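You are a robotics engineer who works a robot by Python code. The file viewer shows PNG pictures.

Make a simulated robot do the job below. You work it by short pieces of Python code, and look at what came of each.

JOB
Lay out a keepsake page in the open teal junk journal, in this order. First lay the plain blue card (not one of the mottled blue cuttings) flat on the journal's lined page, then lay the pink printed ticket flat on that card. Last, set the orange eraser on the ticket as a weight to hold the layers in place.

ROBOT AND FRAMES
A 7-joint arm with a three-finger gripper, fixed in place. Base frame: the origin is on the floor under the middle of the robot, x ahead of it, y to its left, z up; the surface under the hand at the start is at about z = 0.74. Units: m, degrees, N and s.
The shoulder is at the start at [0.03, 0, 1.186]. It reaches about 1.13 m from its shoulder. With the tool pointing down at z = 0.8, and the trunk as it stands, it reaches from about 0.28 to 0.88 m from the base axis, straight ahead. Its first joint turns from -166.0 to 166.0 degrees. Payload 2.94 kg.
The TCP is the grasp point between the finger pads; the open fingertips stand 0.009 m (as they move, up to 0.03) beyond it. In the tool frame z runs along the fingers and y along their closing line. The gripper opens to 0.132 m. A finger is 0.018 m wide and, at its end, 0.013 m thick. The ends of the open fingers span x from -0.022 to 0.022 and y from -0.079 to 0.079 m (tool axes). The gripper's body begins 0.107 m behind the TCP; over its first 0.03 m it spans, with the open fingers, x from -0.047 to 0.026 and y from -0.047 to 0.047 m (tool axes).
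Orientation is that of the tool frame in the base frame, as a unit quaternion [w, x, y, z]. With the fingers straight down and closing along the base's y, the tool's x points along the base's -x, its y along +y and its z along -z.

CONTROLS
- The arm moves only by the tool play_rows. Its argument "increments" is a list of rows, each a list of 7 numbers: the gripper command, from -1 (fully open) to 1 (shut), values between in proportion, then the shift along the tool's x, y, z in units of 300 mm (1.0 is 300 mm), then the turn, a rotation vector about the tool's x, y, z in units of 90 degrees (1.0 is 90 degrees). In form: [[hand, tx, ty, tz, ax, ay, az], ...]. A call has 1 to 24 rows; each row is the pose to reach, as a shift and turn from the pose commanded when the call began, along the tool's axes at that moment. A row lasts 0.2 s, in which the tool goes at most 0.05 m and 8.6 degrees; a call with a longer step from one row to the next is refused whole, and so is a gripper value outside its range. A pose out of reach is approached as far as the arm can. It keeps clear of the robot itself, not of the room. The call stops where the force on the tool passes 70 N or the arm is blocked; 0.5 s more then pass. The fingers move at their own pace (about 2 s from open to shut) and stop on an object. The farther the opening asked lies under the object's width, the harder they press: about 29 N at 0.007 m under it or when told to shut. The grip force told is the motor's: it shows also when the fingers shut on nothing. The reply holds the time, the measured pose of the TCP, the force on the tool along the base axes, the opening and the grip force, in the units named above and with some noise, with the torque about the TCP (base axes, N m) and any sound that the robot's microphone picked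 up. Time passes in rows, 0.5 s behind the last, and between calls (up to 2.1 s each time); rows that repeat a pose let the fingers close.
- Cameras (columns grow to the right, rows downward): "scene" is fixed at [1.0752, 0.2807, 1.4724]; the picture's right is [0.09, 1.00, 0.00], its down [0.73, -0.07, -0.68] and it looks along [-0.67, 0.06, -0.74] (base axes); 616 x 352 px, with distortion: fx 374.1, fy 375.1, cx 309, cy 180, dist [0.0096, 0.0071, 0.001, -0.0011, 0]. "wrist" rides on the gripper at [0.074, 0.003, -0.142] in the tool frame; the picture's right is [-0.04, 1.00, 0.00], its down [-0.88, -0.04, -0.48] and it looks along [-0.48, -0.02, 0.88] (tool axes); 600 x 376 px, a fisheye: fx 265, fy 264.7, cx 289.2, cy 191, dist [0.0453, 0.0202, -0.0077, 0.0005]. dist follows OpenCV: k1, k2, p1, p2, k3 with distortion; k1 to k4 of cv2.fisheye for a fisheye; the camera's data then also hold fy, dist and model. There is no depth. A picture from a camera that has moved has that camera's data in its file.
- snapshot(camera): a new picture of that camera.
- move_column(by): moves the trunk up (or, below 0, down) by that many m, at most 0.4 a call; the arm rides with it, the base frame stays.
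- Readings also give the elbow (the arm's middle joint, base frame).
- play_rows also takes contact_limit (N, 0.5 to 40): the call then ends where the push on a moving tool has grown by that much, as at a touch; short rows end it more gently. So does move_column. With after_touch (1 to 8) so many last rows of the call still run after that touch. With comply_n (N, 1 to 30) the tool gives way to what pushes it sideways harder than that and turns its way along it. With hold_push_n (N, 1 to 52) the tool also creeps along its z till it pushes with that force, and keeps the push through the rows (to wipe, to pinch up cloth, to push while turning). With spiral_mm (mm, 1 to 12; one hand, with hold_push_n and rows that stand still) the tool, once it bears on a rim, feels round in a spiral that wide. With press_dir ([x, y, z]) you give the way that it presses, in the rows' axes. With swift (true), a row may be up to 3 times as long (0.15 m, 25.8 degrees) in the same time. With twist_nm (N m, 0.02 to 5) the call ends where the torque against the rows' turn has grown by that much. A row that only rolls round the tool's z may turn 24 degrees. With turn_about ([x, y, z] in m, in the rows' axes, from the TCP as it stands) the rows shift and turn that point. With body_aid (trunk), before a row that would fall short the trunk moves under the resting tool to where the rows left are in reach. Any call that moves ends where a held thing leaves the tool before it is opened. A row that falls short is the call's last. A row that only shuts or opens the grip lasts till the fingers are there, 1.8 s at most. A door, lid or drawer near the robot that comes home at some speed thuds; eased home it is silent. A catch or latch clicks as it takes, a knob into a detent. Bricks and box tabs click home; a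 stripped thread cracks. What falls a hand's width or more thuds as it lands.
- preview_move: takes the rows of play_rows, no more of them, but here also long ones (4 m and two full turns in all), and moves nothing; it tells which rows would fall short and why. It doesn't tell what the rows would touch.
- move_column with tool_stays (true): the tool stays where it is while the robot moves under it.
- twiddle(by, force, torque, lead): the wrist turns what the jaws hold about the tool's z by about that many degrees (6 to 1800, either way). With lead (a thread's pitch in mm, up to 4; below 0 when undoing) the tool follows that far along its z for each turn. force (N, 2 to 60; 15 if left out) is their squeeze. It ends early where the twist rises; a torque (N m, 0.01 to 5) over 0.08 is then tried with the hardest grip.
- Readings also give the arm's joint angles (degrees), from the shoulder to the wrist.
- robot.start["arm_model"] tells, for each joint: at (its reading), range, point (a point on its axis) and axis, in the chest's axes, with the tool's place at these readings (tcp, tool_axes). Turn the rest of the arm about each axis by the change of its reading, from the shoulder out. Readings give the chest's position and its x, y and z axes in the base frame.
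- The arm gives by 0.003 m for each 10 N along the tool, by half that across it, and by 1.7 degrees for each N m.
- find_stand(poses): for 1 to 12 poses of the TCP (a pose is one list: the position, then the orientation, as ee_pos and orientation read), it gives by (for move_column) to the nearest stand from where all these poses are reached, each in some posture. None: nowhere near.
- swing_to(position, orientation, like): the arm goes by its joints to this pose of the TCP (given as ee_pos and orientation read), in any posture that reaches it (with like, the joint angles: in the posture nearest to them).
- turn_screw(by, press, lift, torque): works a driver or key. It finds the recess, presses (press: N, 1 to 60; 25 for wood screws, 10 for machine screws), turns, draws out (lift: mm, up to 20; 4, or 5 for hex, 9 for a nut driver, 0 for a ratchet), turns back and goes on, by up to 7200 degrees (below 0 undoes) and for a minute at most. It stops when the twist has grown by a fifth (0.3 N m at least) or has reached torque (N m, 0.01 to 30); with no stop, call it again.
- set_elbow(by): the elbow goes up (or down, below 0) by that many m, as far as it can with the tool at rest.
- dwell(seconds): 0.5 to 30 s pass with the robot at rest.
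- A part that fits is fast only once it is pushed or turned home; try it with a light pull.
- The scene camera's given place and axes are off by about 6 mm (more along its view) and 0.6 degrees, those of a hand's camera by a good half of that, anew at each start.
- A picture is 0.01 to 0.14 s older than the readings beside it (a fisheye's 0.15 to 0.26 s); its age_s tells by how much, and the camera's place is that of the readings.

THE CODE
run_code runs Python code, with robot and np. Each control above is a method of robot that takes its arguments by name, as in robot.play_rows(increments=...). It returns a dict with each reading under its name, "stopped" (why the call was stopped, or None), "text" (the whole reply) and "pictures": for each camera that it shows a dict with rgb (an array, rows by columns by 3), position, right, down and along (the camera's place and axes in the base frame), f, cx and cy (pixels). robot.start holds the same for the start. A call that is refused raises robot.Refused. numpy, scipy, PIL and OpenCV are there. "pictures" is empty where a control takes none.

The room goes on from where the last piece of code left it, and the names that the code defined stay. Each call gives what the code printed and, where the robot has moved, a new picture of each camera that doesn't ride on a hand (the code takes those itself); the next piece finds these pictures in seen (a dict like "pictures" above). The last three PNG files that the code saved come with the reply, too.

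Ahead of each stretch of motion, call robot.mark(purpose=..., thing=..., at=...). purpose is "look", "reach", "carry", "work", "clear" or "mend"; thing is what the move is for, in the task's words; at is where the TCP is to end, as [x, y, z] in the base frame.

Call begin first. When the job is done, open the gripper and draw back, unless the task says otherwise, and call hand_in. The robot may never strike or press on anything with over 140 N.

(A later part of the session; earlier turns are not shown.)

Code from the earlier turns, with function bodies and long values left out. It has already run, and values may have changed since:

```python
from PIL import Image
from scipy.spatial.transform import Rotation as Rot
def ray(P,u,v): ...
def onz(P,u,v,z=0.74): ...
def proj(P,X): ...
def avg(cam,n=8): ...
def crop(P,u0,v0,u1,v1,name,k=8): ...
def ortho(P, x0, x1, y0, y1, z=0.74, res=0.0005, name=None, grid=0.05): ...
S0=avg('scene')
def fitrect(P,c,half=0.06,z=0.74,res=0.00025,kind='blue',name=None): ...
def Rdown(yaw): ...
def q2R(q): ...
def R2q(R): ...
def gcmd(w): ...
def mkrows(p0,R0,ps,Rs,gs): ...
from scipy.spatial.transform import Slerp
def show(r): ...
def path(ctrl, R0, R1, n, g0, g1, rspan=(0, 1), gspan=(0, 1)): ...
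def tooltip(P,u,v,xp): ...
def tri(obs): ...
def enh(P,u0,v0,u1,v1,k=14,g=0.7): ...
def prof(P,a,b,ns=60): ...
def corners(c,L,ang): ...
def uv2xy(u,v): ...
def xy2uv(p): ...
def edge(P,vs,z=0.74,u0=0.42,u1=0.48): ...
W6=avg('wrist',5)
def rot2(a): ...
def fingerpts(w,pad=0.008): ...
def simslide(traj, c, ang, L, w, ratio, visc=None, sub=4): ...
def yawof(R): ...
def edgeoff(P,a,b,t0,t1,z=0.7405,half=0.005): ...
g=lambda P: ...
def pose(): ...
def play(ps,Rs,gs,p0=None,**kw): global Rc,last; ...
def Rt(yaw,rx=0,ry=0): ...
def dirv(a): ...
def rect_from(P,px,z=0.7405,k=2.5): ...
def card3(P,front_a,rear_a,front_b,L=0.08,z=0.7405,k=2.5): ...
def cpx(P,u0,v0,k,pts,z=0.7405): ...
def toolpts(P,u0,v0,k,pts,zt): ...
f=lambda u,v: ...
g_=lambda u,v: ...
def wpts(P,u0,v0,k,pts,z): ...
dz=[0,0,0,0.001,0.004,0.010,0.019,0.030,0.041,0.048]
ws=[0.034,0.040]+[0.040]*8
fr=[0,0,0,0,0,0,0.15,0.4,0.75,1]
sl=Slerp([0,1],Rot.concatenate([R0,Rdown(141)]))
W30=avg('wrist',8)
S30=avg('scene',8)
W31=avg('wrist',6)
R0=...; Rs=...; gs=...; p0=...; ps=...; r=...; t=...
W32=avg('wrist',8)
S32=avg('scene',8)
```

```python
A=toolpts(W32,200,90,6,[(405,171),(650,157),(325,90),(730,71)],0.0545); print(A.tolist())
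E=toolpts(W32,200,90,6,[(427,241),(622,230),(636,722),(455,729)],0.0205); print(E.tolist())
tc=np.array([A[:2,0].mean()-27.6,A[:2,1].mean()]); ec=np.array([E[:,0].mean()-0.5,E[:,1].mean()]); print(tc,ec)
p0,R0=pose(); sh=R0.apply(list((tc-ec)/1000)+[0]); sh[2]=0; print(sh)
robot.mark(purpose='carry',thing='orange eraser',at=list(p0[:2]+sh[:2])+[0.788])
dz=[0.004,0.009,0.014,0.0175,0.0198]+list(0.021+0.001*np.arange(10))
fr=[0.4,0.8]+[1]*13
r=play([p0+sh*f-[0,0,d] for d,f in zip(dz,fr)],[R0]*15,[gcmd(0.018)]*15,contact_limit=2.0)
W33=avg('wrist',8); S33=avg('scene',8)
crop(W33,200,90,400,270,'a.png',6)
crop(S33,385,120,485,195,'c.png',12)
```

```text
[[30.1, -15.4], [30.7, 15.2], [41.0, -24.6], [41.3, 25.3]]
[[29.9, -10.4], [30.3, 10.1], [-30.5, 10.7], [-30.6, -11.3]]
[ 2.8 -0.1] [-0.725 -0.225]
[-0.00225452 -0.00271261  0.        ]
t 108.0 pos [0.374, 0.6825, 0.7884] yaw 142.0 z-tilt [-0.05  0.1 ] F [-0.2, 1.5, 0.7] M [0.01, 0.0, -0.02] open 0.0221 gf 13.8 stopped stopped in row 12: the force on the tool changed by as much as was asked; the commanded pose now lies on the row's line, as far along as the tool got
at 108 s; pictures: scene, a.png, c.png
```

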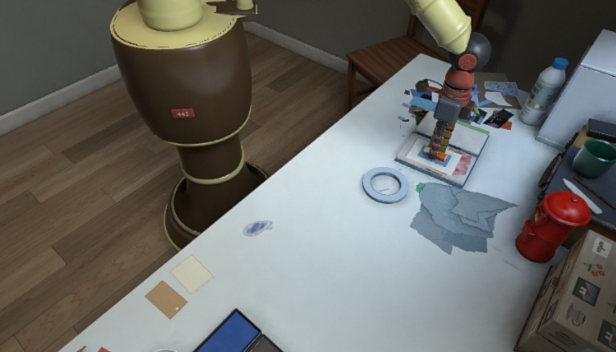

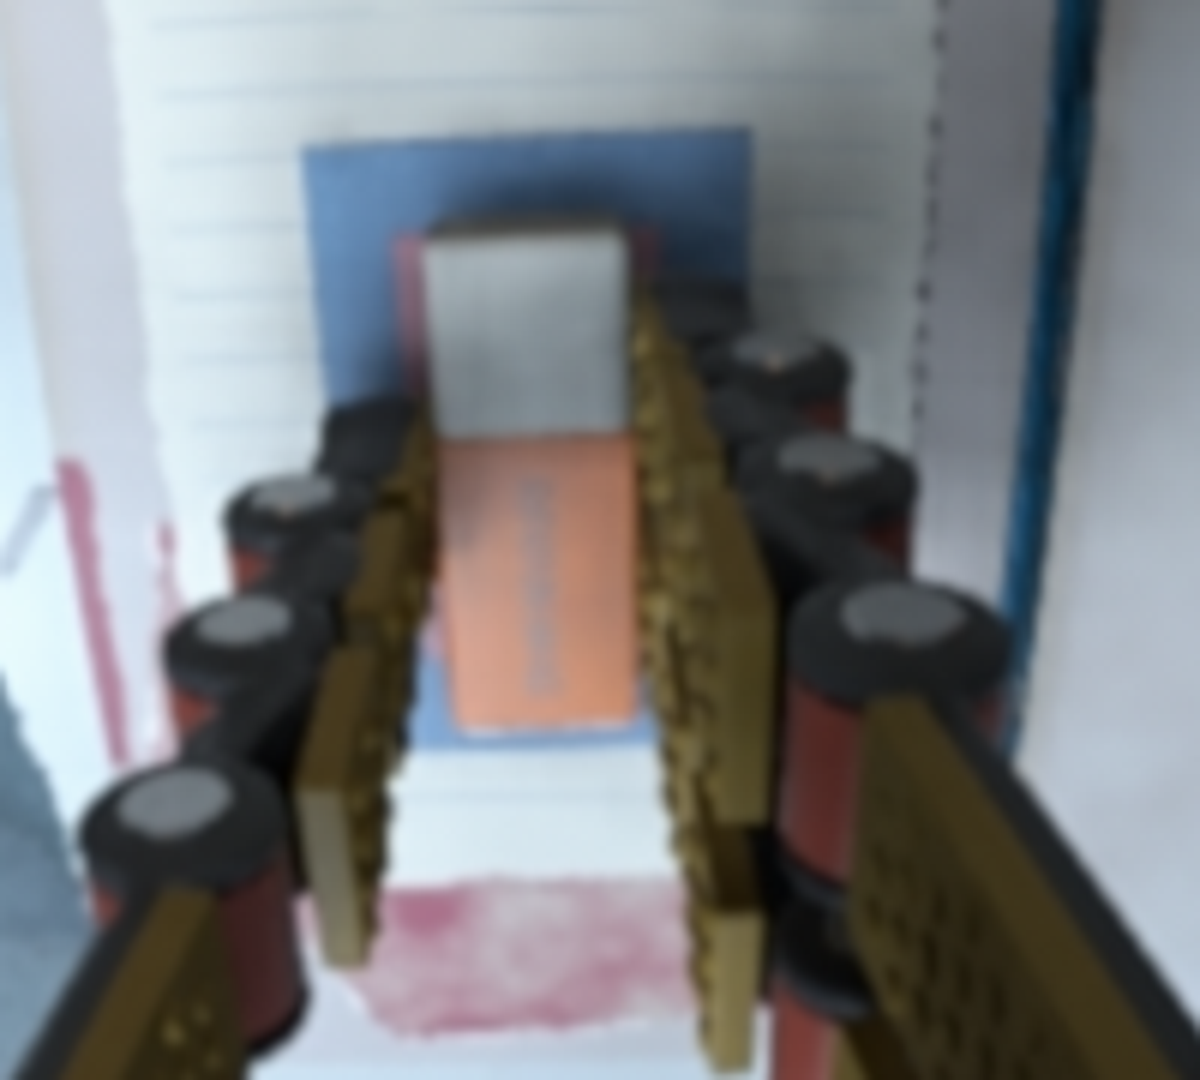

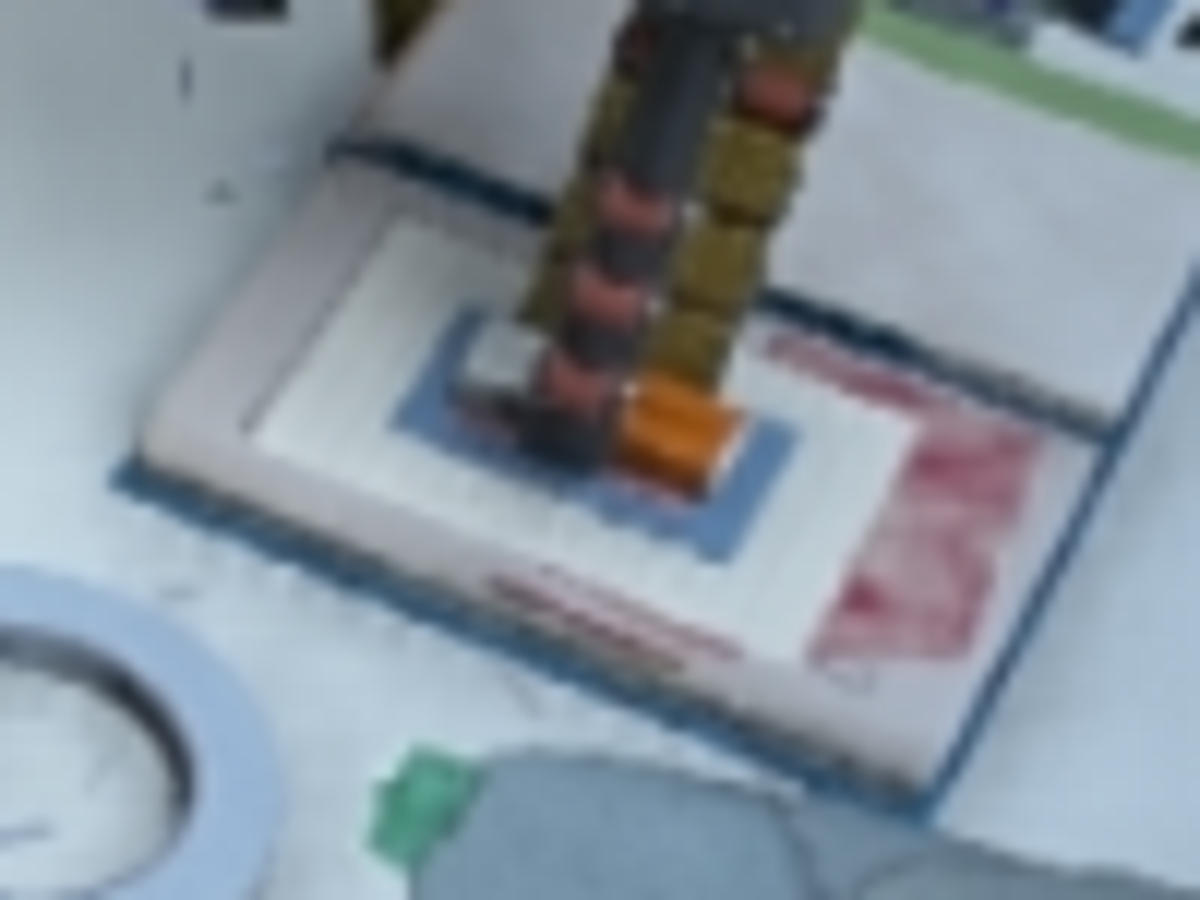

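```python
p0,R0=pose()
end=p0+[-0.025,-0.05,0.125]
robot.mark(purpose='clear',thing='orange eraser',at=list(end))
pre=[p0,p0,p0+[0,0,0.001],p0+[0,0,0.005],p0+[0,0,0.013]]
ps,Rs,gs=path([p0+[0,0,0.02],p0+[0,0,0.08],end],R0,R0,8,gcmd(0.05),-1,gspan=(0,0.7))
r=play(pre+list(ps),[R0]*13,[gcmd(w) for w in (0.028,0.038,0.044,0.048,0.05)]+list(gs)); print(r['text'])
W34=avg('wrist',8); S34=avg('scene',8)
crop(W34,220,120,400,270,'a.png',7)
crop(S34,385,120,485,195,'c.png',12)
Image.fromarray(np.vstack([np.asarray(Image.fromarray(P['rgb']).resize((1232,704),Image.LANCZOS)) for P in (S0,S34)])).save('b.png')
```

```text
t 111.5 pos [0.3484, 0.6321, 0.9124] yaw 142.0 z-tilt [0.05 0.15] F [-0.2, 0.6, -0.8] M [-0.01, -0.02, -0.02] open 0.1319 gf 0.0 stopped None
time: 111.5
ee_pos: [0.3484, 0.6321, 0.9124]
orientation: [0.001, -0.438, 0.899, 0.001]
wrist_force: [-0.2, 0.6, -0.8]
moment: [-0.01, -0.02, -0.02]
opening: 0.1319
finger_force: 0.0
joint angles: [-63.3, 38.5, 25.2, 66.9, -0.1, 49.0, 11.3]
elbow: [0.1915, 0.3203, 1.424]
joints allow a turn about the tool's z of: [160.0, -180.0]
trunk travel left (down, up): [-0.25, 0.29]
chest position: [0.0032, 0.0063, 1.1855]
chest axes: [[1.0, 0.0, -0.0031], [0.0, 1.0, -0.0061], [0.0031, 0.0061, 1.0]]
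at 111 s; pictures: scene, a.png, c.png, b.png
```

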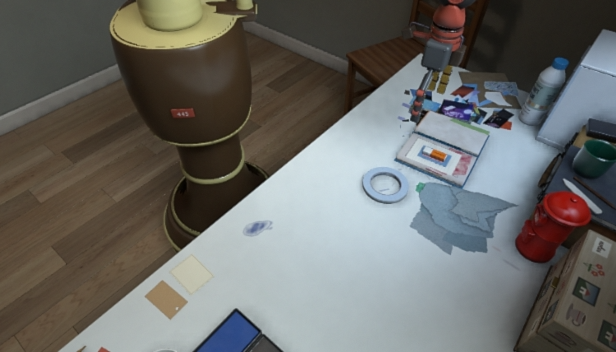

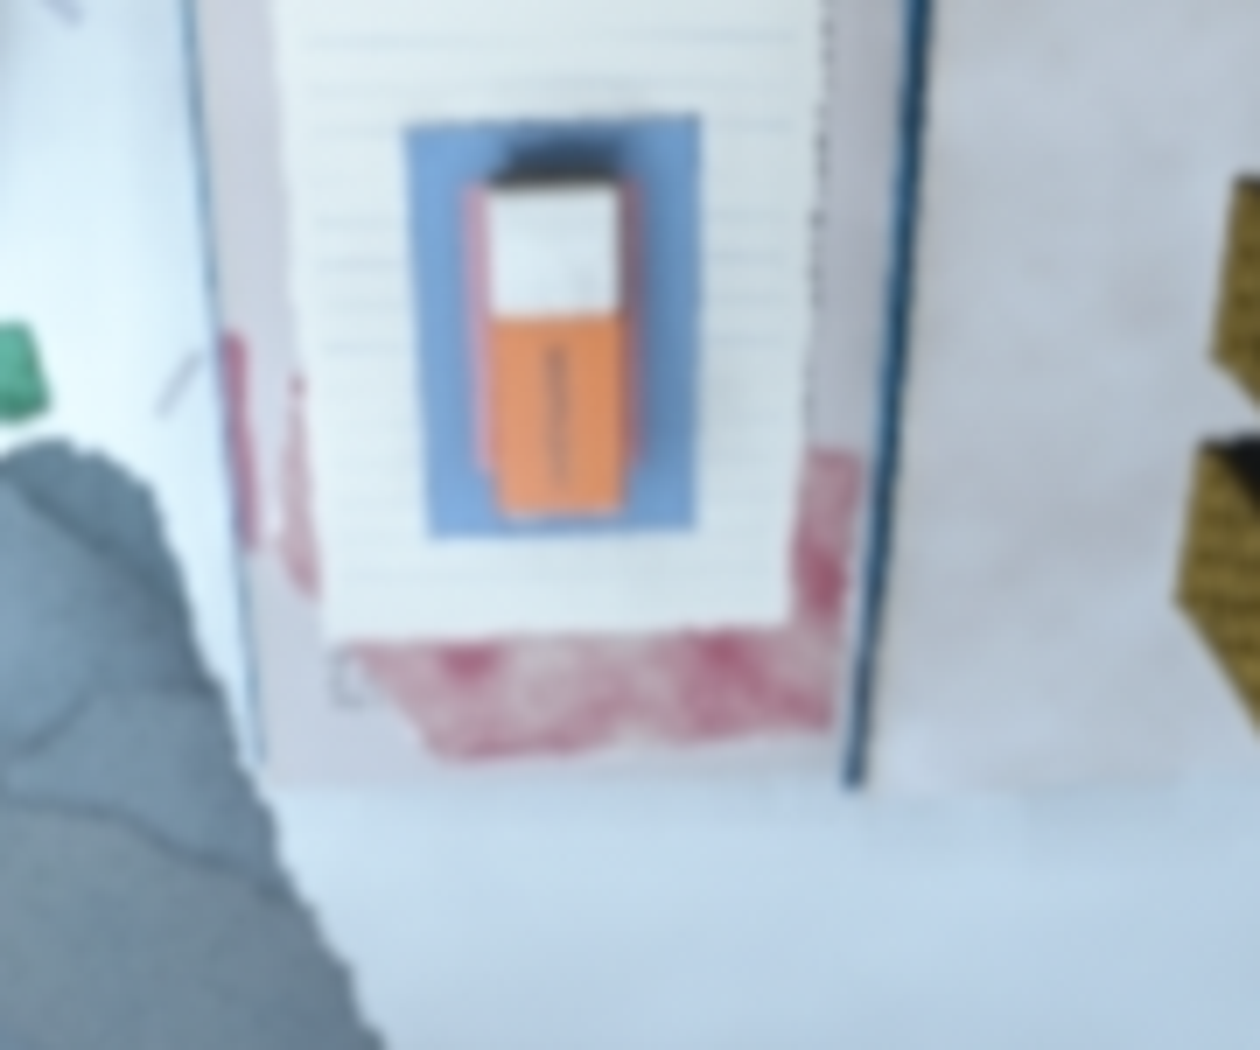

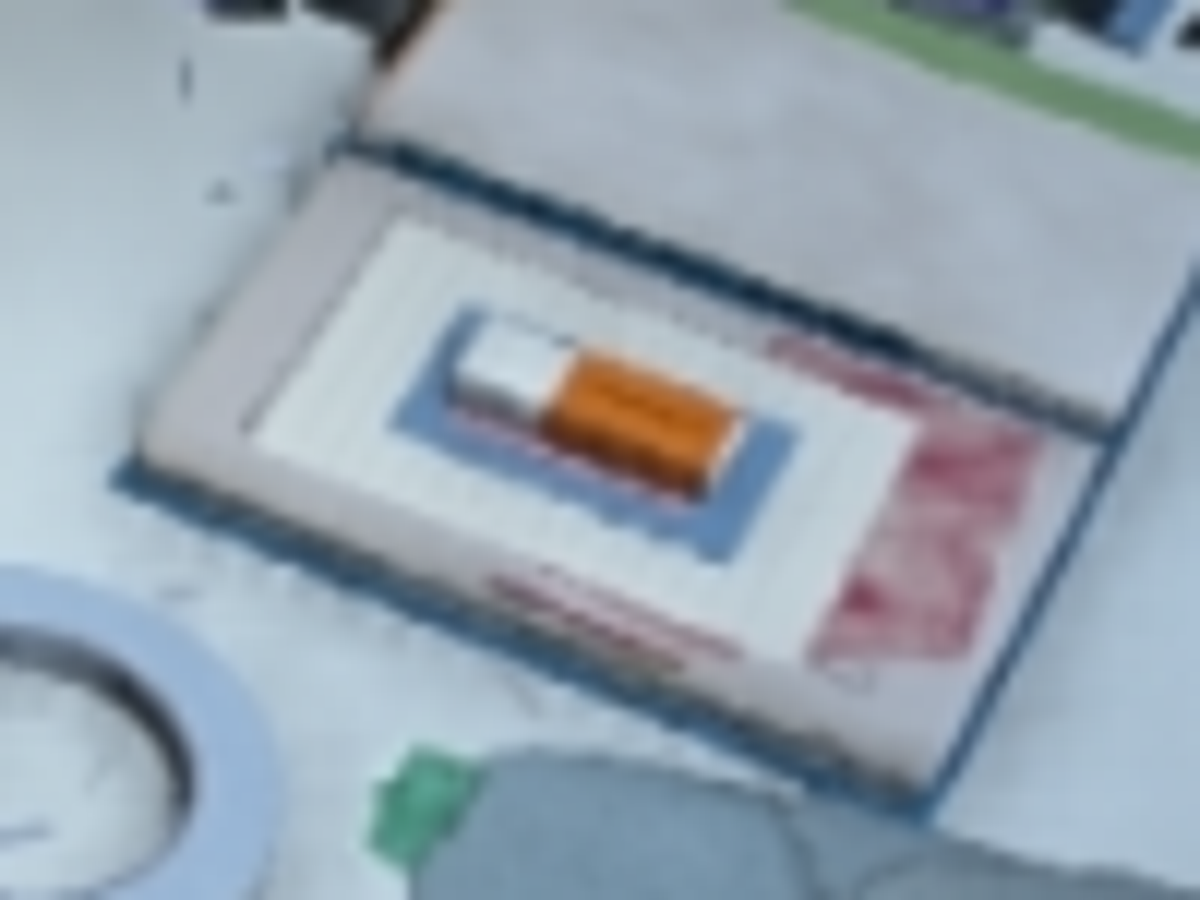

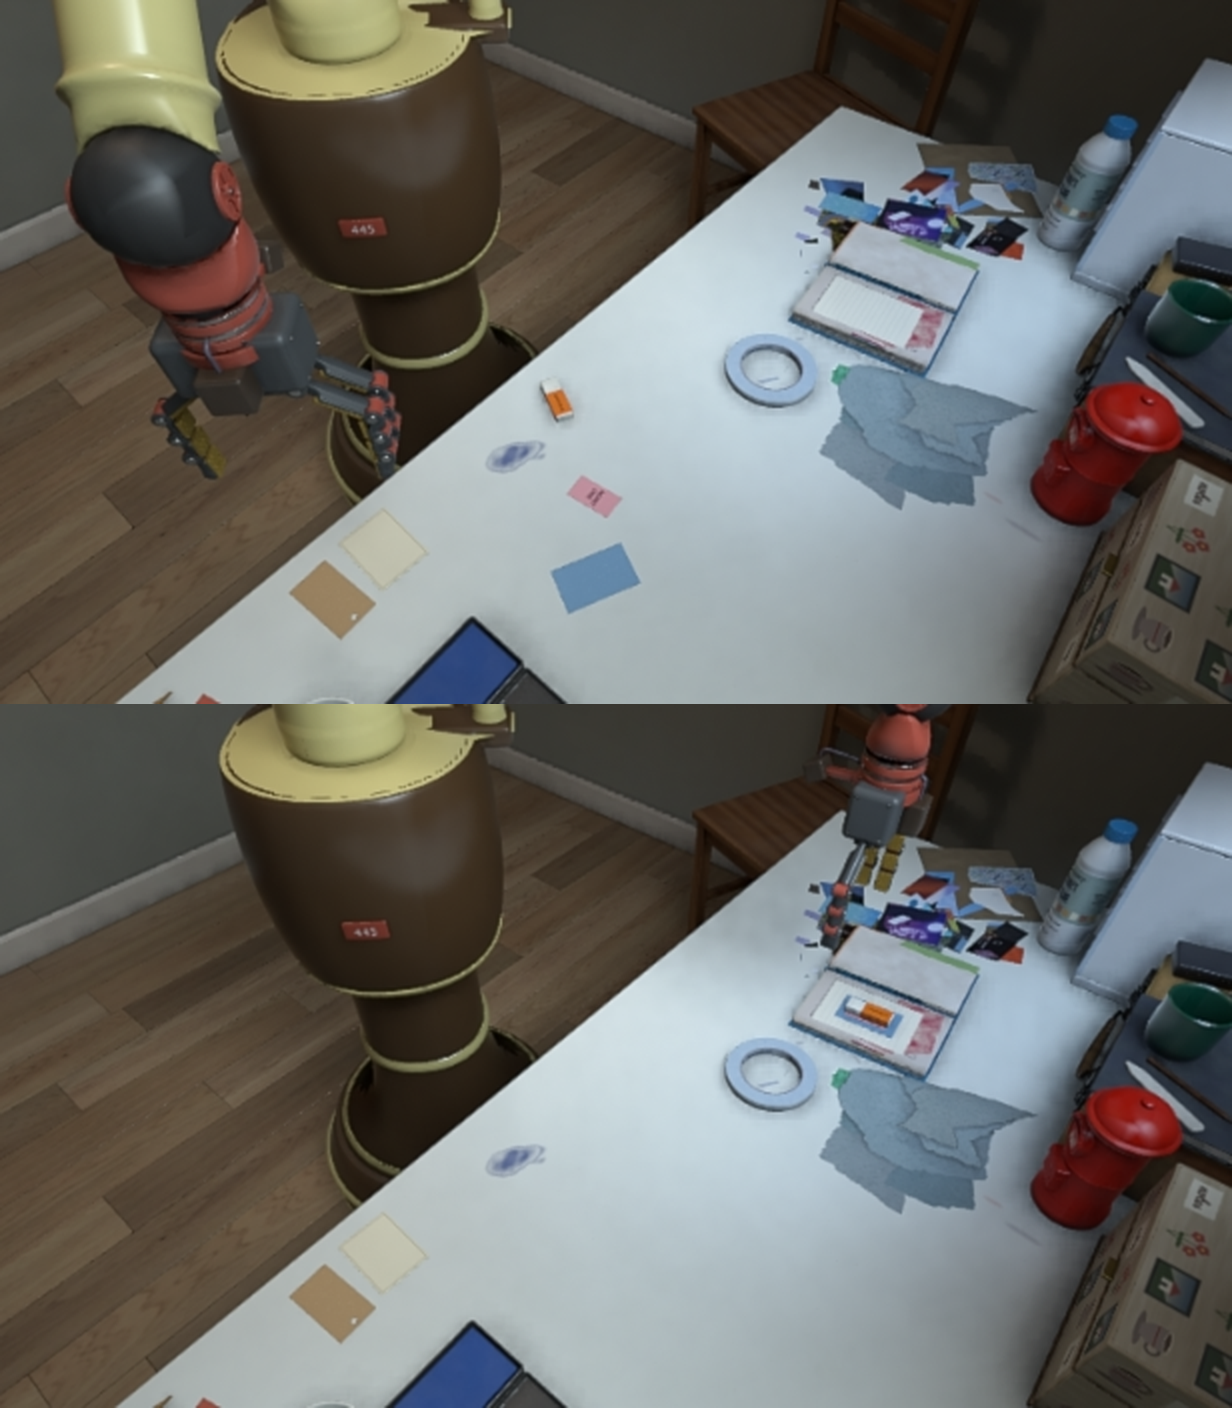

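Request:
hand_in()

```text
Handed in.
```

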